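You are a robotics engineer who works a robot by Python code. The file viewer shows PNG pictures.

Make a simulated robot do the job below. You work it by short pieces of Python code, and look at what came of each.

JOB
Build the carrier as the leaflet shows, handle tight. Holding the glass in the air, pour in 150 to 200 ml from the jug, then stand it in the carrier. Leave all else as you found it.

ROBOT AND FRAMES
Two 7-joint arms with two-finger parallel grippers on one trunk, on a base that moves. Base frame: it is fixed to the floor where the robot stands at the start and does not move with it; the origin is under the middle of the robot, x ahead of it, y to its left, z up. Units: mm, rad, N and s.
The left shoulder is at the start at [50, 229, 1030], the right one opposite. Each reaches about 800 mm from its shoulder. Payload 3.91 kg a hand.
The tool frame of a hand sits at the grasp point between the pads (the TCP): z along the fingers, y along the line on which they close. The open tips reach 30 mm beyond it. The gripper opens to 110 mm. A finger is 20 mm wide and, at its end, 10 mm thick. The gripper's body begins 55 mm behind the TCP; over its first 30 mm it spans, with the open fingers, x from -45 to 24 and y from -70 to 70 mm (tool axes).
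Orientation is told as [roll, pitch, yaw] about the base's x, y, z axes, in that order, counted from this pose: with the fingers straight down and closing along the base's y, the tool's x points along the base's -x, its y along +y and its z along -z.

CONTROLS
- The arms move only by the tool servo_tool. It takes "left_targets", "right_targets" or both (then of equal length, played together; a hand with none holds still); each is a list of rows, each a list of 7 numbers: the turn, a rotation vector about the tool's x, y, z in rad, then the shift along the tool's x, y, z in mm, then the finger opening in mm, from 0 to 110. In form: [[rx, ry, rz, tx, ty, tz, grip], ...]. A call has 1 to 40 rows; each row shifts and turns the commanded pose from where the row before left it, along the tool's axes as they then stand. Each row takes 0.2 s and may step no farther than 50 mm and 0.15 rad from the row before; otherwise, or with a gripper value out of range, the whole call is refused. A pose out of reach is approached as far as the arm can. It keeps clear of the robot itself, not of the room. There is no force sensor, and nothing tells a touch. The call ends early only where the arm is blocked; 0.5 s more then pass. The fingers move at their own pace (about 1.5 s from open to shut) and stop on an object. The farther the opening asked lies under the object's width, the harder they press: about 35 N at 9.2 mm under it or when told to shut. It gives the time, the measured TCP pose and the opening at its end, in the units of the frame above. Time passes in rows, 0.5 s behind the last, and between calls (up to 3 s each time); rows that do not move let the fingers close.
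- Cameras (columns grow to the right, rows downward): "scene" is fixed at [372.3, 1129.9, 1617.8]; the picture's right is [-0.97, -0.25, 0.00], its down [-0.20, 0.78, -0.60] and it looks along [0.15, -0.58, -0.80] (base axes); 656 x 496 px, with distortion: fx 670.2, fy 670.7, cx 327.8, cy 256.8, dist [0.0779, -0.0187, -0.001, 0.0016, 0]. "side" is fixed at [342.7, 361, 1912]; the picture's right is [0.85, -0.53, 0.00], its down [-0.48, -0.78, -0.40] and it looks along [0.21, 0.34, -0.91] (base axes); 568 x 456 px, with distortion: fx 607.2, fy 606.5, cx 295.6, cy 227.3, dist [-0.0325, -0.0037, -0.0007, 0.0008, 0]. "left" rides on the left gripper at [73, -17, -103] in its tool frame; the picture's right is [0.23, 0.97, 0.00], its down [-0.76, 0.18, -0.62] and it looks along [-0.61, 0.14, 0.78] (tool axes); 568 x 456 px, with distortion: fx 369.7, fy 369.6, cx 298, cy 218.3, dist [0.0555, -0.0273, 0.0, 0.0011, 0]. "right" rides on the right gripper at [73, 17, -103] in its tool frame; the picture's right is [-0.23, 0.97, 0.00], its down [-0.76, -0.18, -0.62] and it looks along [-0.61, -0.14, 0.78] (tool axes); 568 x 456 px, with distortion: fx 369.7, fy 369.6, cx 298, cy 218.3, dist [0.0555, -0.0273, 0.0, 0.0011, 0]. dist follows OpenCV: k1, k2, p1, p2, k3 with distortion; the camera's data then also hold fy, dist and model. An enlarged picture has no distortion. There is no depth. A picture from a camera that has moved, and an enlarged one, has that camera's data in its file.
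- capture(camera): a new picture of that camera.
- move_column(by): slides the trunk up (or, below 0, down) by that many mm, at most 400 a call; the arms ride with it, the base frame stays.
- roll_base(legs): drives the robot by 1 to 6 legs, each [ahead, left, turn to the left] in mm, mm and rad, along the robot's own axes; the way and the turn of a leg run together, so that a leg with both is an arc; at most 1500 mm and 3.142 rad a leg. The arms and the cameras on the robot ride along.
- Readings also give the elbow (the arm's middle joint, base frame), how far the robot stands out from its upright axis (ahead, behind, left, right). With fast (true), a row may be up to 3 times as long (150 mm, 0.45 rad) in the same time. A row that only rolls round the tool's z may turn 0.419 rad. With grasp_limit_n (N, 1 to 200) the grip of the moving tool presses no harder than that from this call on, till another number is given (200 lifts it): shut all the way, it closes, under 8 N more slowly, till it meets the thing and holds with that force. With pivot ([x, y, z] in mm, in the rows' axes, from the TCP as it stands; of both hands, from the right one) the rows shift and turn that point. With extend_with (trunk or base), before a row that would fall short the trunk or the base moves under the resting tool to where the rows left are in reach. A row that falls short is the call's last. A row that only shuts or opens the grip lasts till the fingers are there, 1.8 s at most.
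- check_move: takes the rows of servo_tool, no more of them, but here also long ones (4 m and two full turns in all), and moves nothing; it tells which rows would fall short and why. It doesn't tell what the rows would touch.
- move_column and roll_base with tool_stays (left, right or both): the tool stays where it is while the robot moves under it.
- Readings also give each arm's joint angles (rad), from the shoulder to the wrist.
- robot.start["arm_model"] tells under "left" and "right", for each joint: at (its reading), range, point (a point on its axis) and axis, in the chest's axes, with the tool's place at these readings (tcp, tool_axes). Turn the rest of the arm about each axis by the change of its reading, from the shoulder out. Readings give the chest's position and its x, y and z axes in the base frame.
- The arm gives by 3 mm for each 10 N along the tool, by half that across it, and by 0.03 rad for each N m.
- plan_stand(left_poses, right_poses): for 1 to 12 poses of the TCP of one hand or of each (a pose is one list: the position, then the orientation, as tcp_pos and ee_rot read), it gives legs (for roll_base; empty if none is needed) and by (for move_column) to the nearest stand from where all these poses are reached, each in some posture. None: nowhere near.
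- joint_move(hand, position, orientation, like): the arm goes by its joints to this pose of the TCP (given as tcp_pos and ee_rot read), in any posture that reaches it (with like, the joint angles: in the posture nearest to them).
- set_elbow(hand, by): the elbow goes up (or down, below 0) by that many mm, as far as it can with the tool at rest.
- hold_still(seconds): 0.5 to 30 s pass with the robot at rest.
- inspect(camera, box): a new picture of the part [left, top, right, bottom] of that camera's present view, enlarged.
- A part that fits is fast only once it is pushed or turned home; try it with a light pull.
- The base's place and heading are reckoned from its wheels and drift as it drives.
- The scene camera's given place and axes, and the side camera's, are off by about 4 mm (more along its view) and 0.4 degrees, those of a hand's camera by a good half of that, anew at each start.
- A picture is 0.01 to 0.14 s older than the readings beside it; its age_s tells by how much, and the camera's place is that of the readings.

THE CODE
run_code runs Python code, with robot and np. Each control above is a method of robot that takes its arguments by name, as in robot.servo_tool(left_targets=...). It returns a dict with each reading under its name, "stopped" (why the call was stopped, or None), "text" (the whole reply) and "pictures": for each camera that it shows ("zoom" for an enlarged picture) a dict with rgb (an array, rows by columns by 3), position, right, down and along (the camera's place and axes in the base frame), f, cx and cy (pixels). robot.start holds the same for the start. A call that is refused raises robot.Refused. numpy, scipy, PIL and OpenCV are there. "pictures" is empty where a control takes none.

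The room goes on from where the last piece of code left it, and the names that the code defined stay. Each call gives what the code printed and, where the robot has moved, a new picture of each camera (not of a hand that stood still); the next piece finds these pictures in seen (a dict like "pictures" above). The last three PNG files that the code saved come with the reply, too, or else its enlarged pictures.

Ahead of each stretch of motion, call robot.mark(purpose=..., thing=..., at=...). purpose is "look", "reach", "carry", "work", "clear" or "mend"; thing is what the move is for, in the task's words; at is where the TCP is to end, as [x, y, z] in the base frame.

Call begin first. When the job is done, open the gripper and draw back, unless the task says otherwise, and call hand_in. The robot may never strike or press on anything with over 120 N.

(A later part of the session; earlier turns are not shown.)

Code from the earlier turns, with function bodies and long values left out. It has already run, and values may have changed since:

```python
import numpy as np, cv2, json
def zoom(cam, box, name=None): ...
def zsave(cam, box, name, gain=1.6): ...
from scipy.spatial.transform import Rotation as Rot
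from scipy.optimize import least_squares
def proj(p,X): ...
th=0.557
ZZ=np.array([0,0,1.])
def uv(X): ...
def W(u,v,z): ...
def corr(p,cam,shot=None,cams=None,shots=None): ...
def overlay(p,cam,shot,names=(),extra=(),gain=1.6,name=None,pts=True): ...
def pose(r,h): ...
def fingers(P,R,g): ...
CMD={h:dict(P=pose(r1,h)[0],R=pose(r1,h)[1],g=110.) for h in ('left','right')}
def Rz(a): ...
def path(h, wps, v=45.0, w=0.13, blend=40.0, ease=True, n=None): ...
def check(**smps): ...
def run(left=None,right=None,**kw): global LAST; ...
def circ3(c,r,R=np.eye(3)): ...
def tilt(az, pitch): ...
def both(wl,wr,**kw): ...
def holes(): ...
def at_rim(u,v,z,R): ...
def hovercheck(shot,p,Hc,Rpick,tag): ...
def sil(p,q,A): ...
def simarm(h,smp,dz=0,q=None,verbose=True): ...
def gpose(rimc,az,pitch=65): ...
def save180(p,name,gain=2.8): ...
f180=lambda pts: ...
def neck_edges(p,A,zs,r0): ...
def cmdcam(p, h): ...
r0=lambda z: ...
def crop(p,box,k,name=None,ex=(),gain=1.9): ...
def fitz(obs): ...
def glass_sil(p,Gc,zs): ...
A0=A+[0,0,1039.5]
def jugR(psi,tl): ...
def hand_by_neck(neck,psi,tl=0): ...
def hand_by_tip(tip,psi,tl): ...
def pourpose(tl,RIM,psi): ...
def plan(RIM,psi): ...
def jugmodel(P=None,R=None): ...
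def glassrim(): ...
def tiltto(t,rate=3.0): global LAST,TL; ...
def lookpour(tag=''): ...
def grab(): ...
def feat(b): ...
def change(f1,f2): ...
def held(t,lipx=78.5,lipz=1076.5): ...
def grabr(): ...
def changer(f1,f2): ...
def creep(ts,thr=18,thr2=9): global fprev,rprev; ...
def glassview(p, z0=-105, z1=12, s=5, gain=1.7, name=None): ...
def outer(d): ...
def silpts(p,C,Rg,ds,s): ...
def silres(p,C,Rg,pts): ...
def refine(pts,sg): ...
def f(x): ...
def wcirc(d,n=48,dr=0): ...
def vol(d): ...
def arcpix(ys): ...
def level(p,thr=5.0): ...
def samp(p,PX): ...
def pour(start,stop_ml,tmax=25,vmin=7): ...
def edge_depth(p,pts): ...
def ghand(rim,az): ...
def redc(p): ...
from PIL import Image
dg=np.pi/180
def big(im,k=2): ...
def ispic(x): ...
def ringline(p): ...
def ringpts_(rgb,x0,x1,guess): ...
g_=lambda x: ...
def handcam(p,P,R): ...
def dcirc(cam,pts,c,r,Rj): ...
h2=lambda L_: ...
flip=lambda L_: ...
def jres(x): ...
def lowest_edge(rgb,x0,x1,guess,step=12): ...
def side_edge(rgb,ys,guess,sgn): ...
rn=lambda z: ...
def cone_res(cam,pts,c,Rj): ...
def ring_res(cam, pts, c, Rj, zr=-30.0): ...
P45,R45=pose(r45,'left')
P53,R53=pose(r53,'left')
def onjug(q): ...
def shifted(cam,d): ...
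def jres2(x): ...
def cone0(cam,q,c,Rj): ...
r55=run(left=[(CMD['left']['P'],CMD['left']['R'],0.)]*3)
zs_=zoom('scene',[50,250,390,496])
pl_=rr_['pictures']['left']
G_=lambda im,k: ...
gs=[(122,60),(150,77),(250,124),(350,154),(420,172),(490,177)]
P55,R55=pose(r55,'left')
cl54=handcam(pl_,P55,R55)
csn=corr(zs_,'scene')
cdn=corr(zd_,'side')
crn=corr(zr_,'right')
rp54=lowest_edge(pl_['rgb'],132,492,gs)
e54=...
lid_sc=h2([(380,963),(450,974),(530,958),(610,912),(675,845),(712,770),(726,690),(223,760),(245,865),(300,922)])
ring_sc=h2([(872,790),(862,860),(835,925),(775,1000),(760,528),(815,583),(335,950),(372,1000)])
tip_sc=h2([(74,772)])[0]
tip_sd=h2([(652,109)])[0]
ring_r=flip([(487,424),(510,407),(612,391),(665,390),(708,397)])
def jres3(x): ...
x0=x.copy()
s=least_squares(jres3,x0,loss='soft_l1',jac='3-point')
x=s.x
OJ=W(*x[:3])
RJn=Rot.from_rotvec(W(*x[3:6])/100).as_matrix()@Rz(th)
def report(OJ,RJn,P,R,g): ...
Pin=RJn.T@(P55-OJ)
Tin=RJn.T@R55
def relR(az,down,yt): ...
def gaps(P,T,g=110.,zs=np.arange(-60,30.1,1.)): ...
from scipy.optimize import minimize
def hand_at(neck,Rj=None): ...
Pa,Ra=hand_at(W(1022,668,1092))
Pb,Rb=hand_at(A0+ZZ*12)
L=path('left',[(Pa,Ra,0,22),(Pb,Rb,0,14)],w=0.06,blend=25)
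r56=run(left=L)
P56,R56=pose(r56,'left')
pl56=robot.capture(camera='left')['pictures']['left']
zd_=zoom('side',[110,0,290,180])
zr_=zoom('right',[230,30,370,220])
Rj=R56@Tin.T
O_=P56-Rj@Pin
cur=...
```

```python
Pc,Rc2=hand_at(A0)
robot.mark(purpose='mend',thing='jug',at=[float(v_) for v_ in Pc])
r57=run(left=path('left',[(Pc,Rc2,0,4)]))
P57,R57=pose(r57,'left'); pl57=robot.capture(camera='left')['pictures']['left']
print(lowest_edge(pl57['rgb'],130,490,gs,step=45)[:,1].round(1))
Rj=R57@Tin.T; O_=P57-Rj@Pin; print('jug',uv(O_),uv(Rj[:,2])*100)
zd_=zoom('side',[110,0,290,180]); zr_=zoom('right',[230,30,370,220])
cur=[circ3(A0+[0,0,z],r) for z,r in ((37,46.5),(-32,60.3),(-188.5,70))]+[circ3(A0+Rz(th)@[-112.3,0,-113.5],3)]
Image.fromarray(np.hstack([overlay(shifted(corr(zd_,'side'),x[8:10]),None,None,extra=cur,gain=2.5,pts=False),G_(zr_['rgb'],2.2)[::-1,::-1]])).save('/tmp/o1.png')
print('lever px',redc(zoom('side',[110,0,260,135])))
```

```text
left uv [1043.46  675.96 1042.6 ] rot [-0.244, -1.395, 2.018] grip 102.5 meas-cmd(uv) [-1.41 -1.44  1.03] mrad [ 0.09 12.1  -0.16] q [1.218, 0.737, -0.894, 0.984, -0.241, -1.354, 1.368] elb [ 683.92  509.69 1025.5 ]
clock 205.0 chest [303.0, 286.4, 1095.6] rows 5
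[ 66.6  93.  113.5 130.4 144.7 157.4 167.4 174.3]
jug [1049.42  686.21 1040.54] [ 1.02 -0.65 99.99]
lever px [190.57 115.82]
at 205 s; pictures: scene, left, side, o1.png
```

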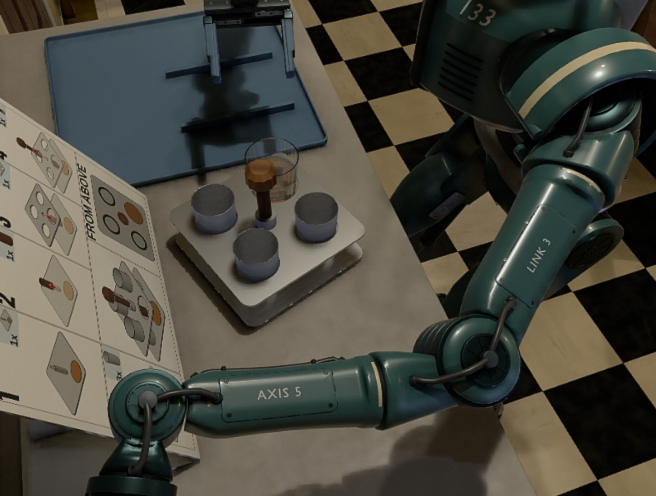

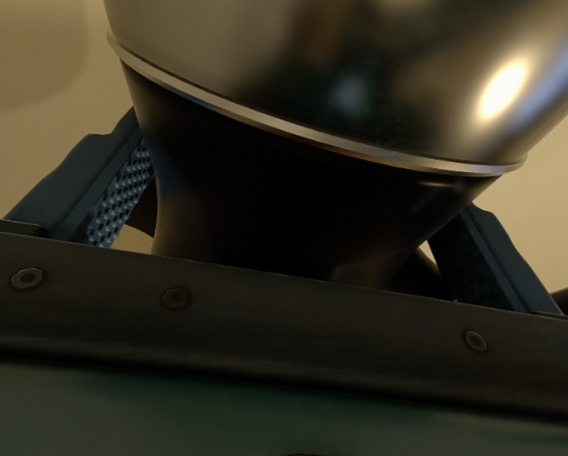

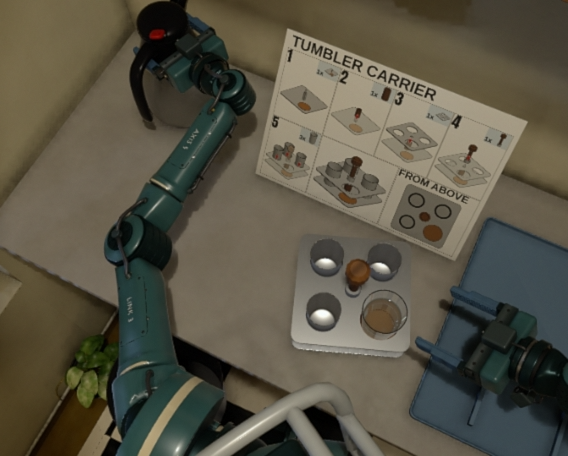

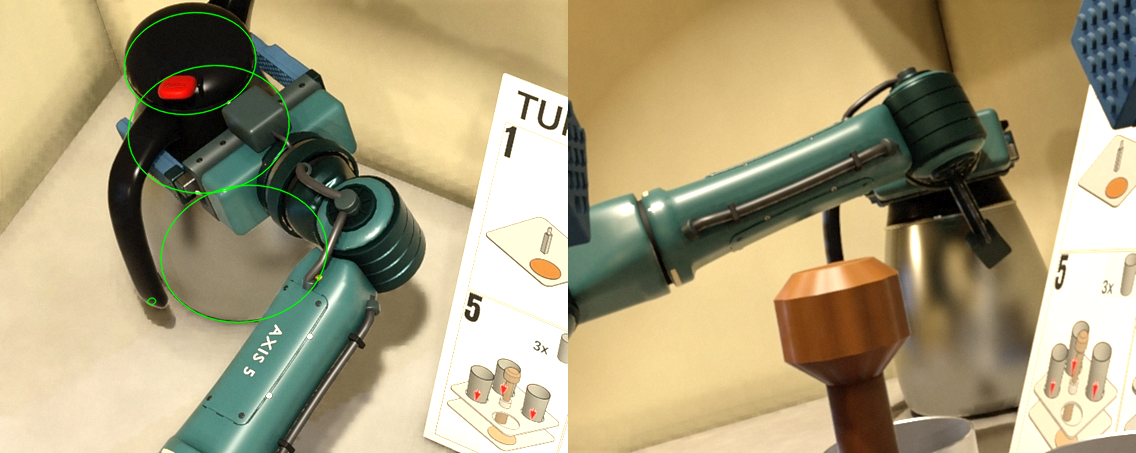

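```python
def best(az,down,yt):
    T=relR(az,down,yt)
    def cost(v):
        P=np.array([0,0,v[1]])+T[:,1]*v[0]-T[:,2]*11; G=gaps(P,T); return -min(G[0]*2,G[1]*2,G[2],G[3])
    v=min((minimize(cost,[a_,z0_],method='Nelder-Mead') for z0_ in (0,-2,-4) for a_ in (0,1)),key=lambda o:o.fun).x
    P=np.array([0,0,v[1]])+T[:,1]*v[0]-T[:,2]*11; print(az,down,yt,v,P,gaps(P,T)); return P,T
for yt in (0,-2,-3,-4,-5): best(69.4,6,yt)
Ps_,Ts_=best(69.4,6,-3.2)
# jug as it stands, in the frame of the commanded pose (unloaded)
Rjc=CMD['left']['R']@Tin.T; Oc=CMD['left']['P']-Rjc@Pin+ZZ*0.5
Pd=Oc+Rjc@Ps_; Rd=Rjc@Ts_
print('shift',uv(Pd-CMD['left']['P']))
L=[(CMD['left']['P'],CMD['left']['R'],110.)]+path('left',[(Pd,Rd,110,3)],w=0.04)
L=[(P,R,110.) for P,R,g in L]
for P,R,g in L: print(gaps(Rjc.T@(P-Oc),Rjc.T@R))
robot.mark(purpose='clear',thing='jug',at=[float(v_) for v_ in Pd])
r58=run(left=L)
P58,R58=pose(r58,'left'); pl58=robot.capture(camera='left')['pictures']['left']
print('lever px',redc(zoom('side',[110,0,260,135])))
Image.fromarray(big(G_(pl58['rgb'],3))).save('/tmp/o1.png')
```

```text
69.4 6 0 [-0.   -3.77] [ -3.85 -10.24  -2.62] [ 1.82  1.82  3.63 11.74]
69.4 6 -2 [ 1.   -2.32] [-4.78 -9.89 -1.2 ] [2.26 2.26 4.52 6.83]
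69.4 6 -3 [ 1.5 -2. ] [-5.25 -9.72 -0.92] [2.32 2.32 5.4  4.63]
69.4 6 -4 [ 2.   -3.02] [-5.72 -9.55 -2.01] [1.9  1.9  7.64 3.79]
69.4 6 -5 [ 2.5  -4.02] [-6.19 -9.39 -3.08] [1.47 1.47 9.85 2.93]
69.4 6 -3.2 [ 1.6 -2.2] [-5.34 -9.69 -1.14] [2.23 2.23 5.85 4.46]
shift [ 0.64  0.55 -2.71]
[3.17 2.33 2.46 3.17]
[3.06 2.33 2.89 3.33]
[2.71 2.29 4.16 3.81]
[2.35 2.25 5.43 4.3 ]
[2.23 2.23 5.85 4.46]
left uv [1044.65  677.1  1039.  ] rot [-0.424, -1.453, 2.2] grip 110.1 meas-cmd(uv) [-0.86 -0.85  0.14] mrad [-3.97  6.5   4.37] q [1.201, 0.733, -0.915, 0.969, -0.305, -1.332, 1.428] elb [ 682.09  511.66 1021.  ]
clock 207.2 chest [302.8, 286.3, 1095.5] rows 5
lever px [187.16 124.73]
at 207 s; pictures: scene, left, side, o1.png
```

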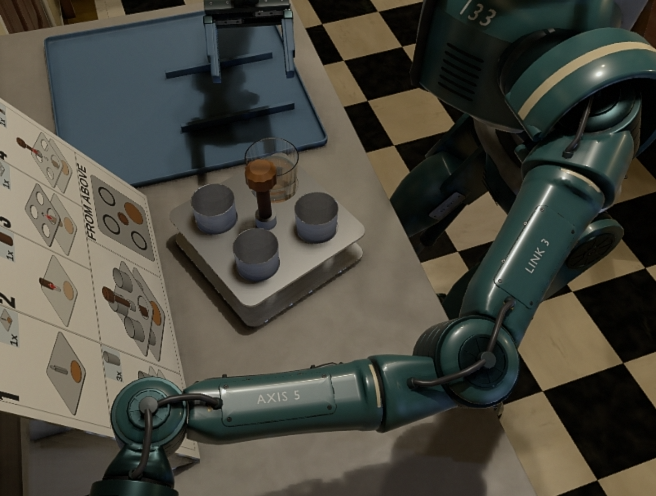

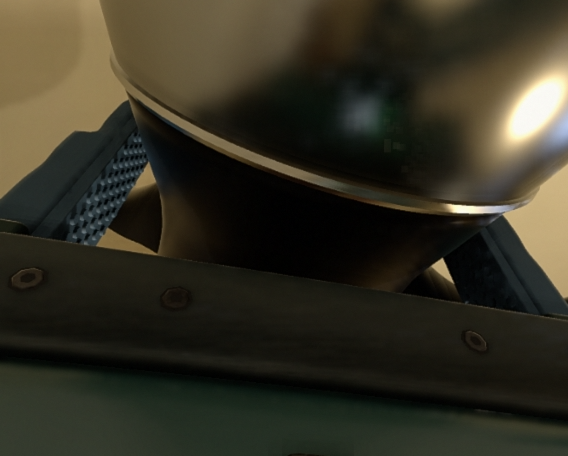

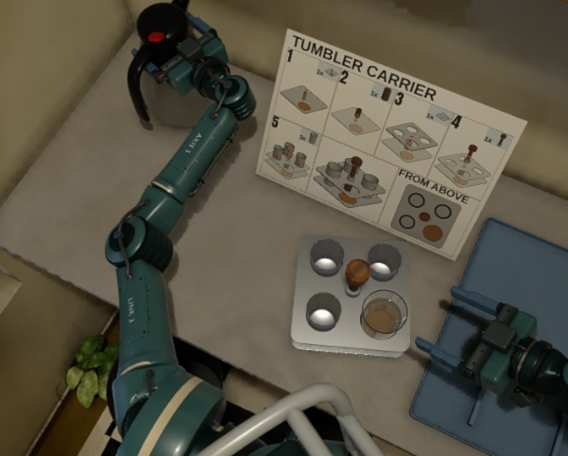

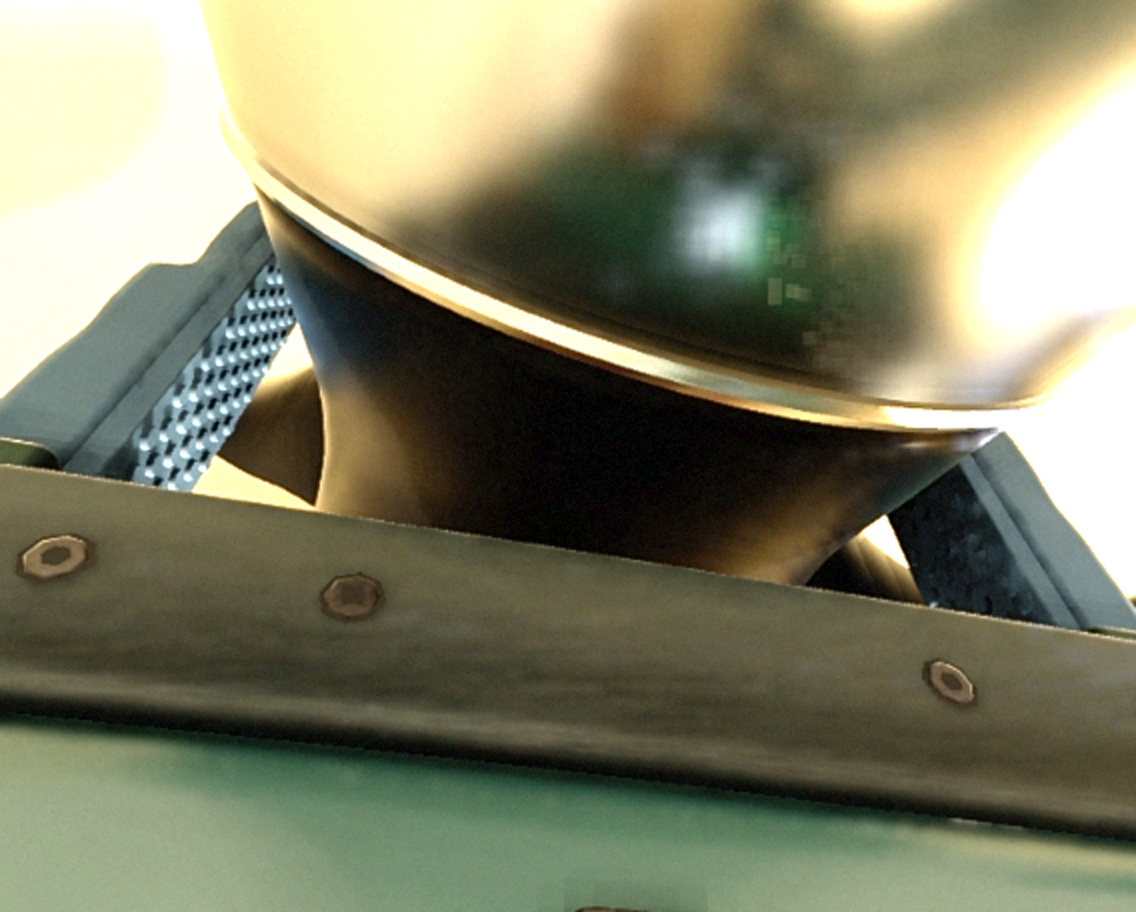

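```python
def fit_upright(pl,P,R,rp,ee,x0=None):
    cam=handcam(pl,P,R)
    def f(v):
        Rj=Rot.from_rotvec(W(v[3],v[4],0)/100).as_matrix()@Rz(th); c=A0+W(*v[:3])
        return np.r_[ring_res(cam,rp,c,Rj,-31.3)*2,cone_res(cam,ee,c,Rj)*2,v[3:]/0.4]
    s=least_squares(f,np.zeros(5) if x0 is None else x0,loss='soft_l1',jac='3-point'); v=s.x
    return A0+W(*v[:3]),Rot.from_rotvec(W(v[3],v[4],0)/100).as_matrix()@Rz(th),s
gs2=[(128,94),(160,118),(220,151),(300,180),(380,203),(450,214),(495,214)]
rp58=lowest_edge(pl58['rgb'],136,492,gs2)
e58=np.vstack([side_edge(pl58['rgb'],range(163,182,4),[(160,149),(184,158)],-1),side_edge(pl58['rgb'],range(261,269,3),[(258,443),(270,425)],1)])
O58,Rj58,s=fit_upright(pl58,P58,R58,rp58,e58); print(s.x,np.round(s.fun,1))
print(gaps(Rj58.T@(P58-O58),Rj58.T@R58)); report(O58,Rj58,P58,R58,110)
cam=handcam(pl58,P58,R58)
im_=overlay(cam,None,None,extra=[circ3(O58+Rj58@[0,0,z],rn(z),Rj58) for z in (-31.3,-10)]+fingers(P58,R58,110),gain=3,pts=False)
for q in np.vstack([rp58,e58]): cv2.circle(im_,(int(round(q[0])),int(round(q[1]))),1,(255,0,0),-1)
Image.fromarray(big(im_)).save('/tmp/o1.png')
z1=zoom('side',[110,0,260,135]); Image.fromarray(G_(z1['rgb'],2.5)).save('/tmp/o2.png')
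```

```text
[-4.51 -3.01 -0.03 -0.01 -0.05] [-0.3  0.7 -0.2 -0.1 -0.2 -0.1 -0.1 -0.1 -0.1  0.2  0.2  0.1  0.2  0.1  0.3  0.2  0.1 -0.1  0.2 -0.2 -0.1 -0.2 -0.2 -0.2 -0.3 -0.2 -0.3  0.7  0.4  0.2 -0.1
 -0.  -0.  -0.1 -0.2  0.2  0.   0.4 -0.  -0.1]
[0.19 4.98 3.6  7.04]
axis [-0.  0.  1.] psi 1.1135733494473374e-06
TCP in jug [-1.7  -7.52 -0.47] az 69.7 down 6.2 ytilt -2.7 jug in tool [-1.33  0.96  7.55]
finger 1
  z -20 top in [-60.3  -6.2   9. ] bot in [-60.1  -8.5 -10.9] cone gap 8.6
  z -10 top in [-56.8   3.1   7.9] bot in [-56.7   0.8 -12. ] cone gap 4.2
  z 0 top in [-53.4  12.4   6.8] bot in [-53.2  10.1 -13. ] cone gap 1.3
  z 10 top in [-49.9  21.8   5.8] bot in [-49.8  19.4 -14.1] cone gap 0.2
  z 20 top in [-46.5  31.1   4.7] bot in [-46.3  28.8 -15.2] cone gap 0.9
  z 30 top in [-43.   40.4   3.6] bot in [-42.9  38.1 -16.2] cone gap 3.4
finger -1
  z -20 top in [ 42.9 -43.8  14.2] bot in [ 43.1 -46.1  -5.6] cone gap 12.7
  z -10 top in [ 46.4 -34.5  13.2] bot in [ 46.6 -36.8  -6.7] cone gap 8.6
  z 0 top in [ 49.8 -25.1  12.1] bot in [ 50.  -27.5  -7.8] cone gap 5.9
  z 10 top in [ 53.3 -15.8  11. ] bot in [ 53.5 -18.2  -8.8] cone gap 5.0
  z 20 top in [56.7 -6.5  9.9] bot in [56.9 -8.8 -9.9] cone gap 5.7
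  z 30 top in [60.2  2.8  8.9] bot in [ 60.4   0.5 -11. ] cone gap 8.2
at 207 s; pictures: o1.png, o2.png
```

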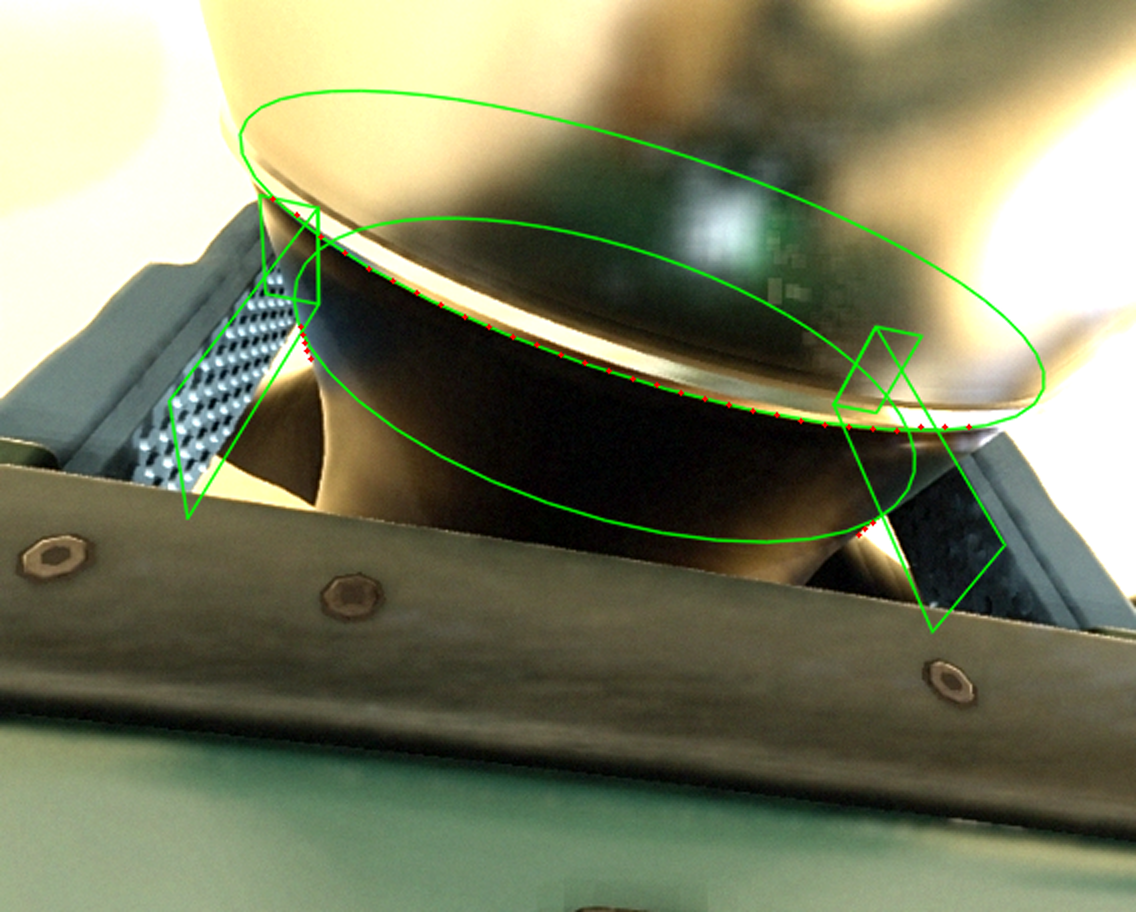

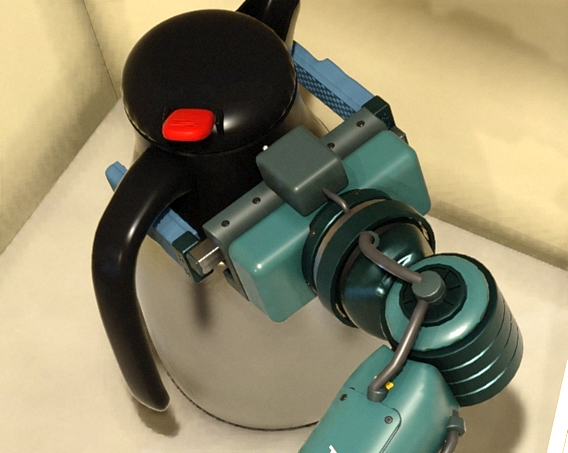

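```python
P0_,R0_=CMD['left']['P'].copy(),CMD['left']['R'].copy()
P1_=P0_+R0_[:,1]*2.5
L=path('left',[(P1_-R0_[:,2]*0.3,R0_,110,2),(P1_-R0_[:,2]*22,R0_,110,7)],blend=1)
print([ (R0_.T@(P-P0_)).round(1) for P,R,g in L])
robot.mark(purpose='clear',thing='jug',at=[float(v_) for v_ in L[-1][0]])
r59=run(left=L)
P59,R59=pose(r59,'left'); pl59=robot.capture(camera='left')['pictures']['left']
z1=zoom('side',[110,0,260,135]); print('lever px',redc(z1))
cam=handcam(pl59,P59,R59)
im_=overlay(cam,None,None,extra=[circ3(O58+Rj58@[0,0,z],rn(z),Rj58) for z in (-31.3,-10)],gain=3,pts=False)
Image.fromarray(np.hstack([im_[:453],G_(z1['rgb'],2.5)])).save('/tmp/o1.png')
print(gaps(Rj58.T@(P59-O58),Rj58.T@R59))
```

```text
[array([ 0. ,  0.6, -0.1]), array([-0. ,  2.4, -0.4]), array([-0. ,  2.5, -6.7]), array([  0. ,   2.5, -13.6]), array([  0. ,   2.5, -19.8]), array([  0. ,   2.5, -22. ])]
left uv [1035.74  657.32 1040.2 ] rot [-0.426, -1.453, 2.2] grip 110.1 meas-cmd(uv) [ 0.27 -1.01 -0.82] mrad [-3.83  6.31  2.38] q [1.182, 0.77, -0.944, 1.096, -0.276, -1.426, 1.431] elb [ 677.68  518.77 1015.8 ]
clock 208.7 chest [302.8, 286.4, 1095.5] rows 6
lever px [187.31 124.69]
[ 1.3   3.22  5.14 99.  ]
at 209 s; pictures: scene, left, side, o1.png
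```

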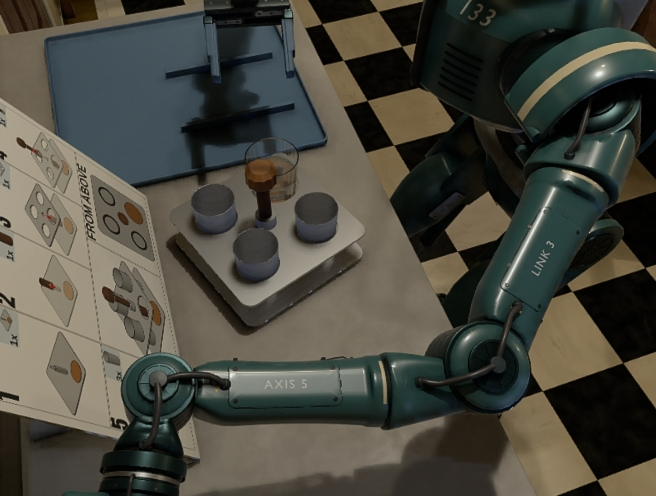

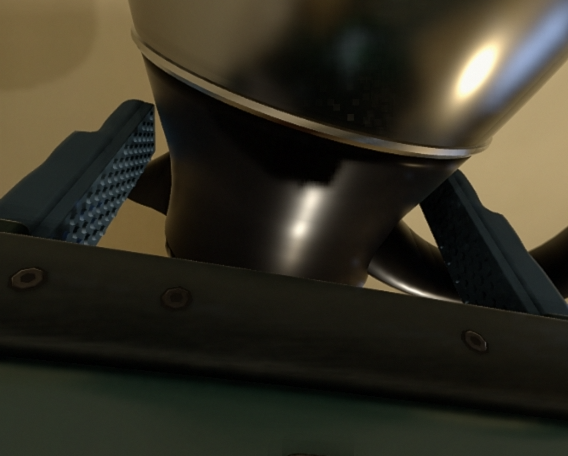

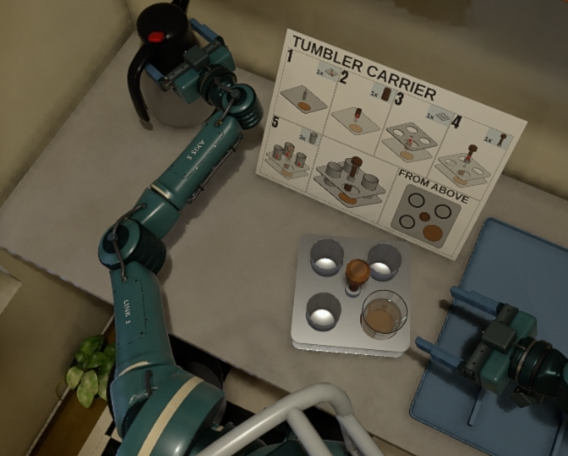

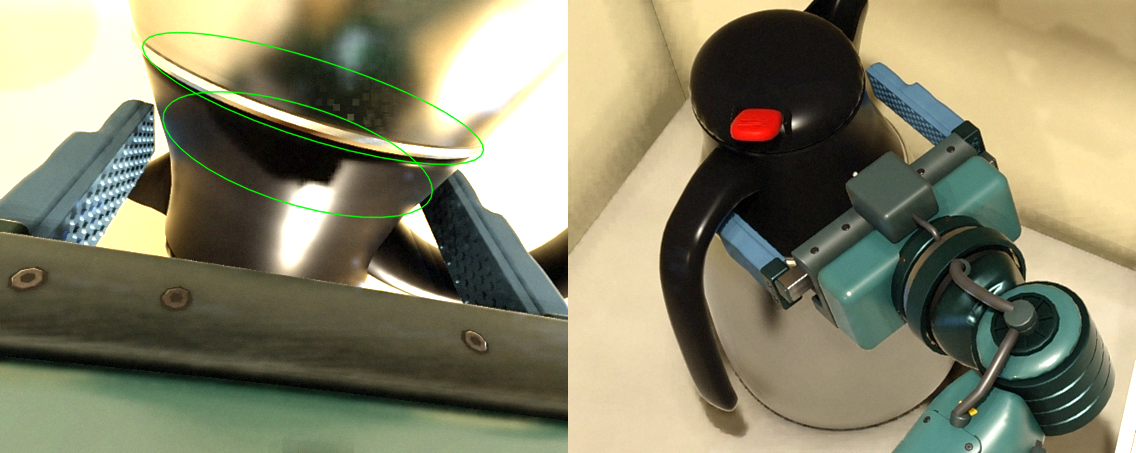

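```python
P0_,R0_=CMD['left']['P'].copy(),CMD['left']['R'].copy()
L=path('left',[(P0_-R0_[:,2]*52,R0_,110,12),(W(990,574,1072),tilt(67*dg,75*dg),110,20),(W(915,540,1125),tilt(58*dg,70*dg),110,30)],blend=10)
for (P,R,g) in L:
    cam=P+R@np.array([73,-17,-103.]); tp=[Rj58.T@(P+R@[-10,sg*55,30]-O58) for sg in (1,-1)]
    print(uv(P).round(),'cam',uv(cam).round(),'gap',round(963+(uv(cam)[2]-852)*.58-uv(cam)[0]),'tips',tp[0].round(),tp[1].round(),gaps(Rj58.T@(P-O58),Rj58.T@R).round(1))
c=check(left=L); simarm('left',L)
ok=all(gaps(Rj58.T@(P-O58),Rj58.T@R).min()>1 for P,R,g in L) and all(963+(uv(P+R@np.array([73,-17,-103.]))[2]-852)*.58-uv(P+R@np.array([73,-17,-103.]))[0]>45 or uv(P+R@np.array([73,-17,-103.]))[1]>498 for P,R,g in L)
print(ok)
if ok and 'every row' in c['text']:
    robot.mark(purpose='clear',thing='jug',at=[float(v_) for v_ in L[-1][0]])
    r60=run(left=L)
    z1=zsave('side',[110,0,260,135],'/tmp/o1.png',2.0); print('lever px',redc(z1))
```

```text
[1034.  655. 1041.] cam [1015.  544.  981.] gap 22 tips [-53.  18.   6.] [ 50. -20.  12.] [ 2.2  3.4  4.8 99. ]
[1030.  645. 1043.] cam [1011.  535.  982.] gap 27 tips [-57.   8.   7.] [ 46. -30.  13.] [ 4.2  5.4  4.8 99. ]
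[1026.  634. 1044.] cam [1007.  524.  983.] gap 32 tips [-61.  -2.   8.] [ 42. -40.  14.] [ 8.6  9.7  4.9 99. ]
[1022.  623. 1045.] cam [1003.  513.  984.] gap 36 tips [-65. -13.   9.] [ 38. -51.  15.] [14.8 15.8  9.2 99. ]
[1018.  612. 1047.] cam [999. 502. 986.] gap 42 tips [-70. -24.  11.] [ 33. -62.  17.] [22.7 23.5 99.  99. ]
[1009.  599. 1054.] cam [987. 487. 998.] gap 61 tips [-77. -36.  18.] [ 25. -76.  22.] [38.  34.9 99.  99. ]
[ 999.  586. 1064.] cam [ 972.  472. 1014.] gap 85 tips [-87. -49.  27.] [ 15. -90.  29.] [56.4 49.8 99.  99. ]
[ 987.  573. 1074.] cam [ 955.  457. 1031.] gap 111 tips [-97. -61.  37.] [   4. -105.   37.] [76.5 66.6 99.  99. ]
[ 965.  563. 1090.] cam [ 928.  448. 1049.] gap 150 tips [-117.  -69.   51.] [ -18. -118.   51.] [103.2  86.8  99.   99. ]
[ 943.  552. 1106.] cam [ 899.  439. 1068.] gap 189 tips [-137.  -78.   66.] [ -40. -131.   66.] [130.2 110.3  99.   99. ]
[ 922.  543. 1120.] cam [ 874.  431. 1085.] gap 224 tips [-155.  -86.   80.] [ -61. -143.   80.] [154.8 133.6  99.   99. ]
[ 915.  540. 1125.] cam [ 865.  428. 1092.] gap 237 tips [-161.  -89.   85.] [ -68. -147.   85.] [163.6 142.2  99.   99. ]
check: every row is in reach
left [ 1.17  0.97 -0.74  1.91  0.13 -1.96  1.12] maxerr 0.0 elbow [ 629.31  563.39 1037.16] wrist [ 820.39  388.58 1190.01]
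True
left uv [ 914.53  538.54 1126.1 ] rot [0.021, -1.219, 1.551] grip 110.1 meas-cmd(uv) [-0.47 -1.46  1.1 ] mrad [-2.65  7.24  1.43] q [1.159, 0.962, -0.721, 1.913, 0.115, -1.969, 1.1] elb [ 630.98  560.69 1036.4 ]
clock 211.5 chest [303.2, 286.4, 1098.0] rows 12
lever px [187.49 124.82]
at 212 s; pictures: scene, left, side, o1.png
```

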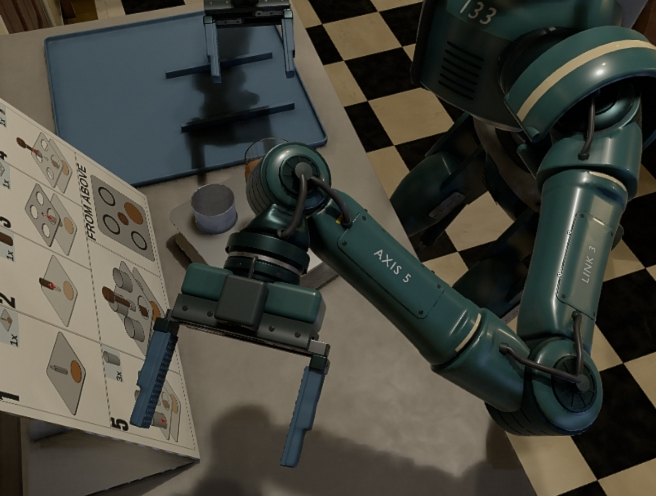

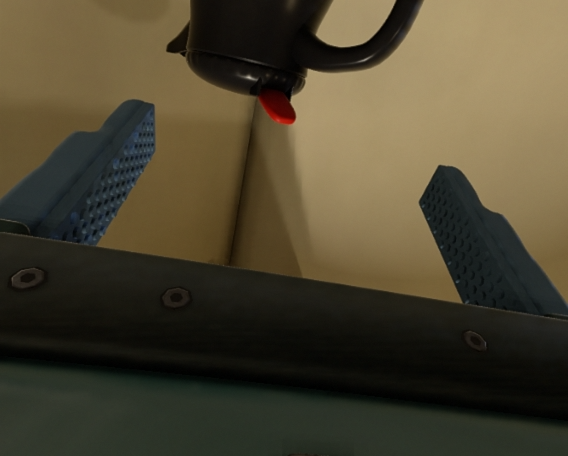

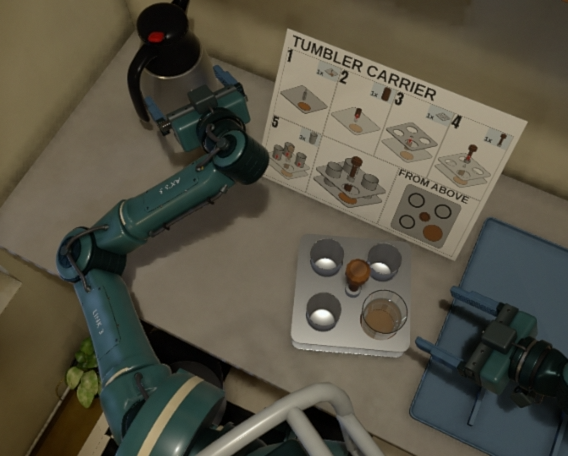

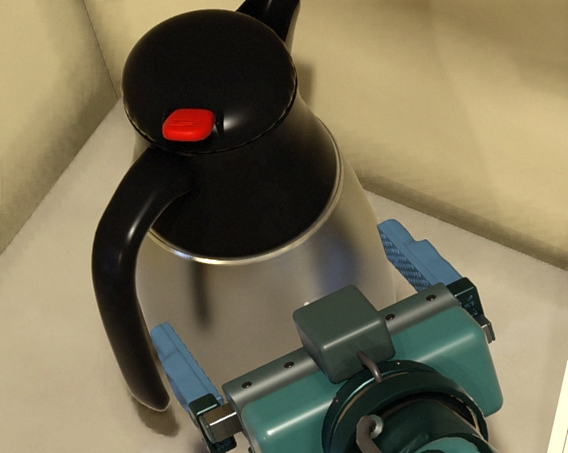

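```python
a_=zsave('side',[275,220,435,365],'/tmp/f1.png',1.8)
b_=zsave('scene',[120,290,480,496],'/tmp/f2.png',2.0)
c_=zoom('right',[120,0,440,150]); Image.fromarray(G_(c_['rgb'],2.2)[::-1,::-1]).save('/tmp/f3.png')
print('jug offset from its first place (mm)',uv(O58-A0).round(1))
```

```text
jug offset from its first place (mm) [-4.5 -3.  -0. ]
at 212 s; pictures: f1.png, f2.png, f3.png
```

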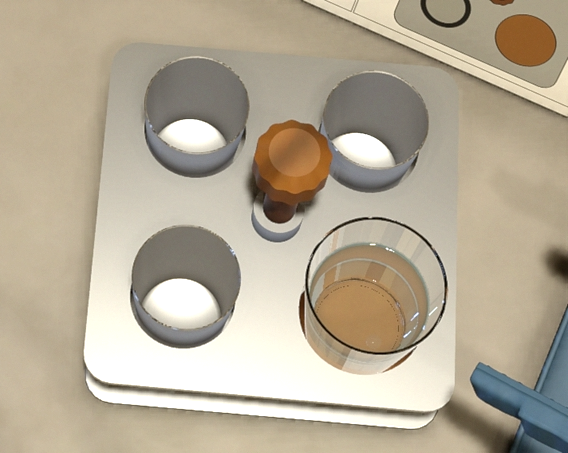

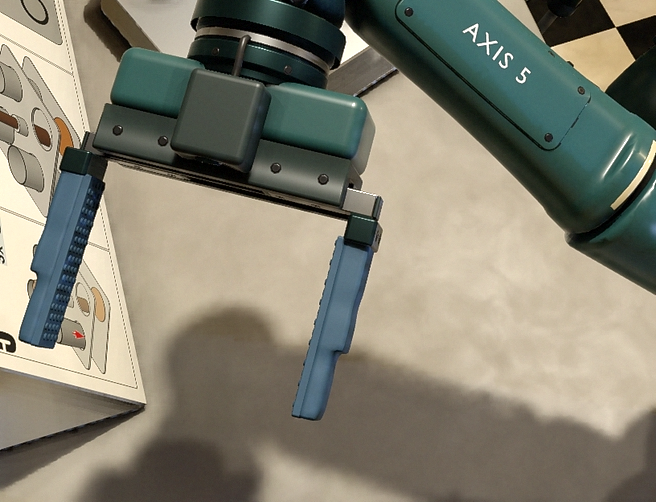

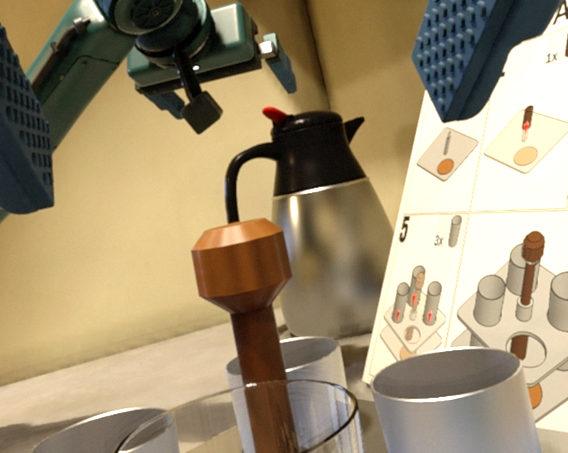

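Request:
hand_in()

```text
Handed in.
```

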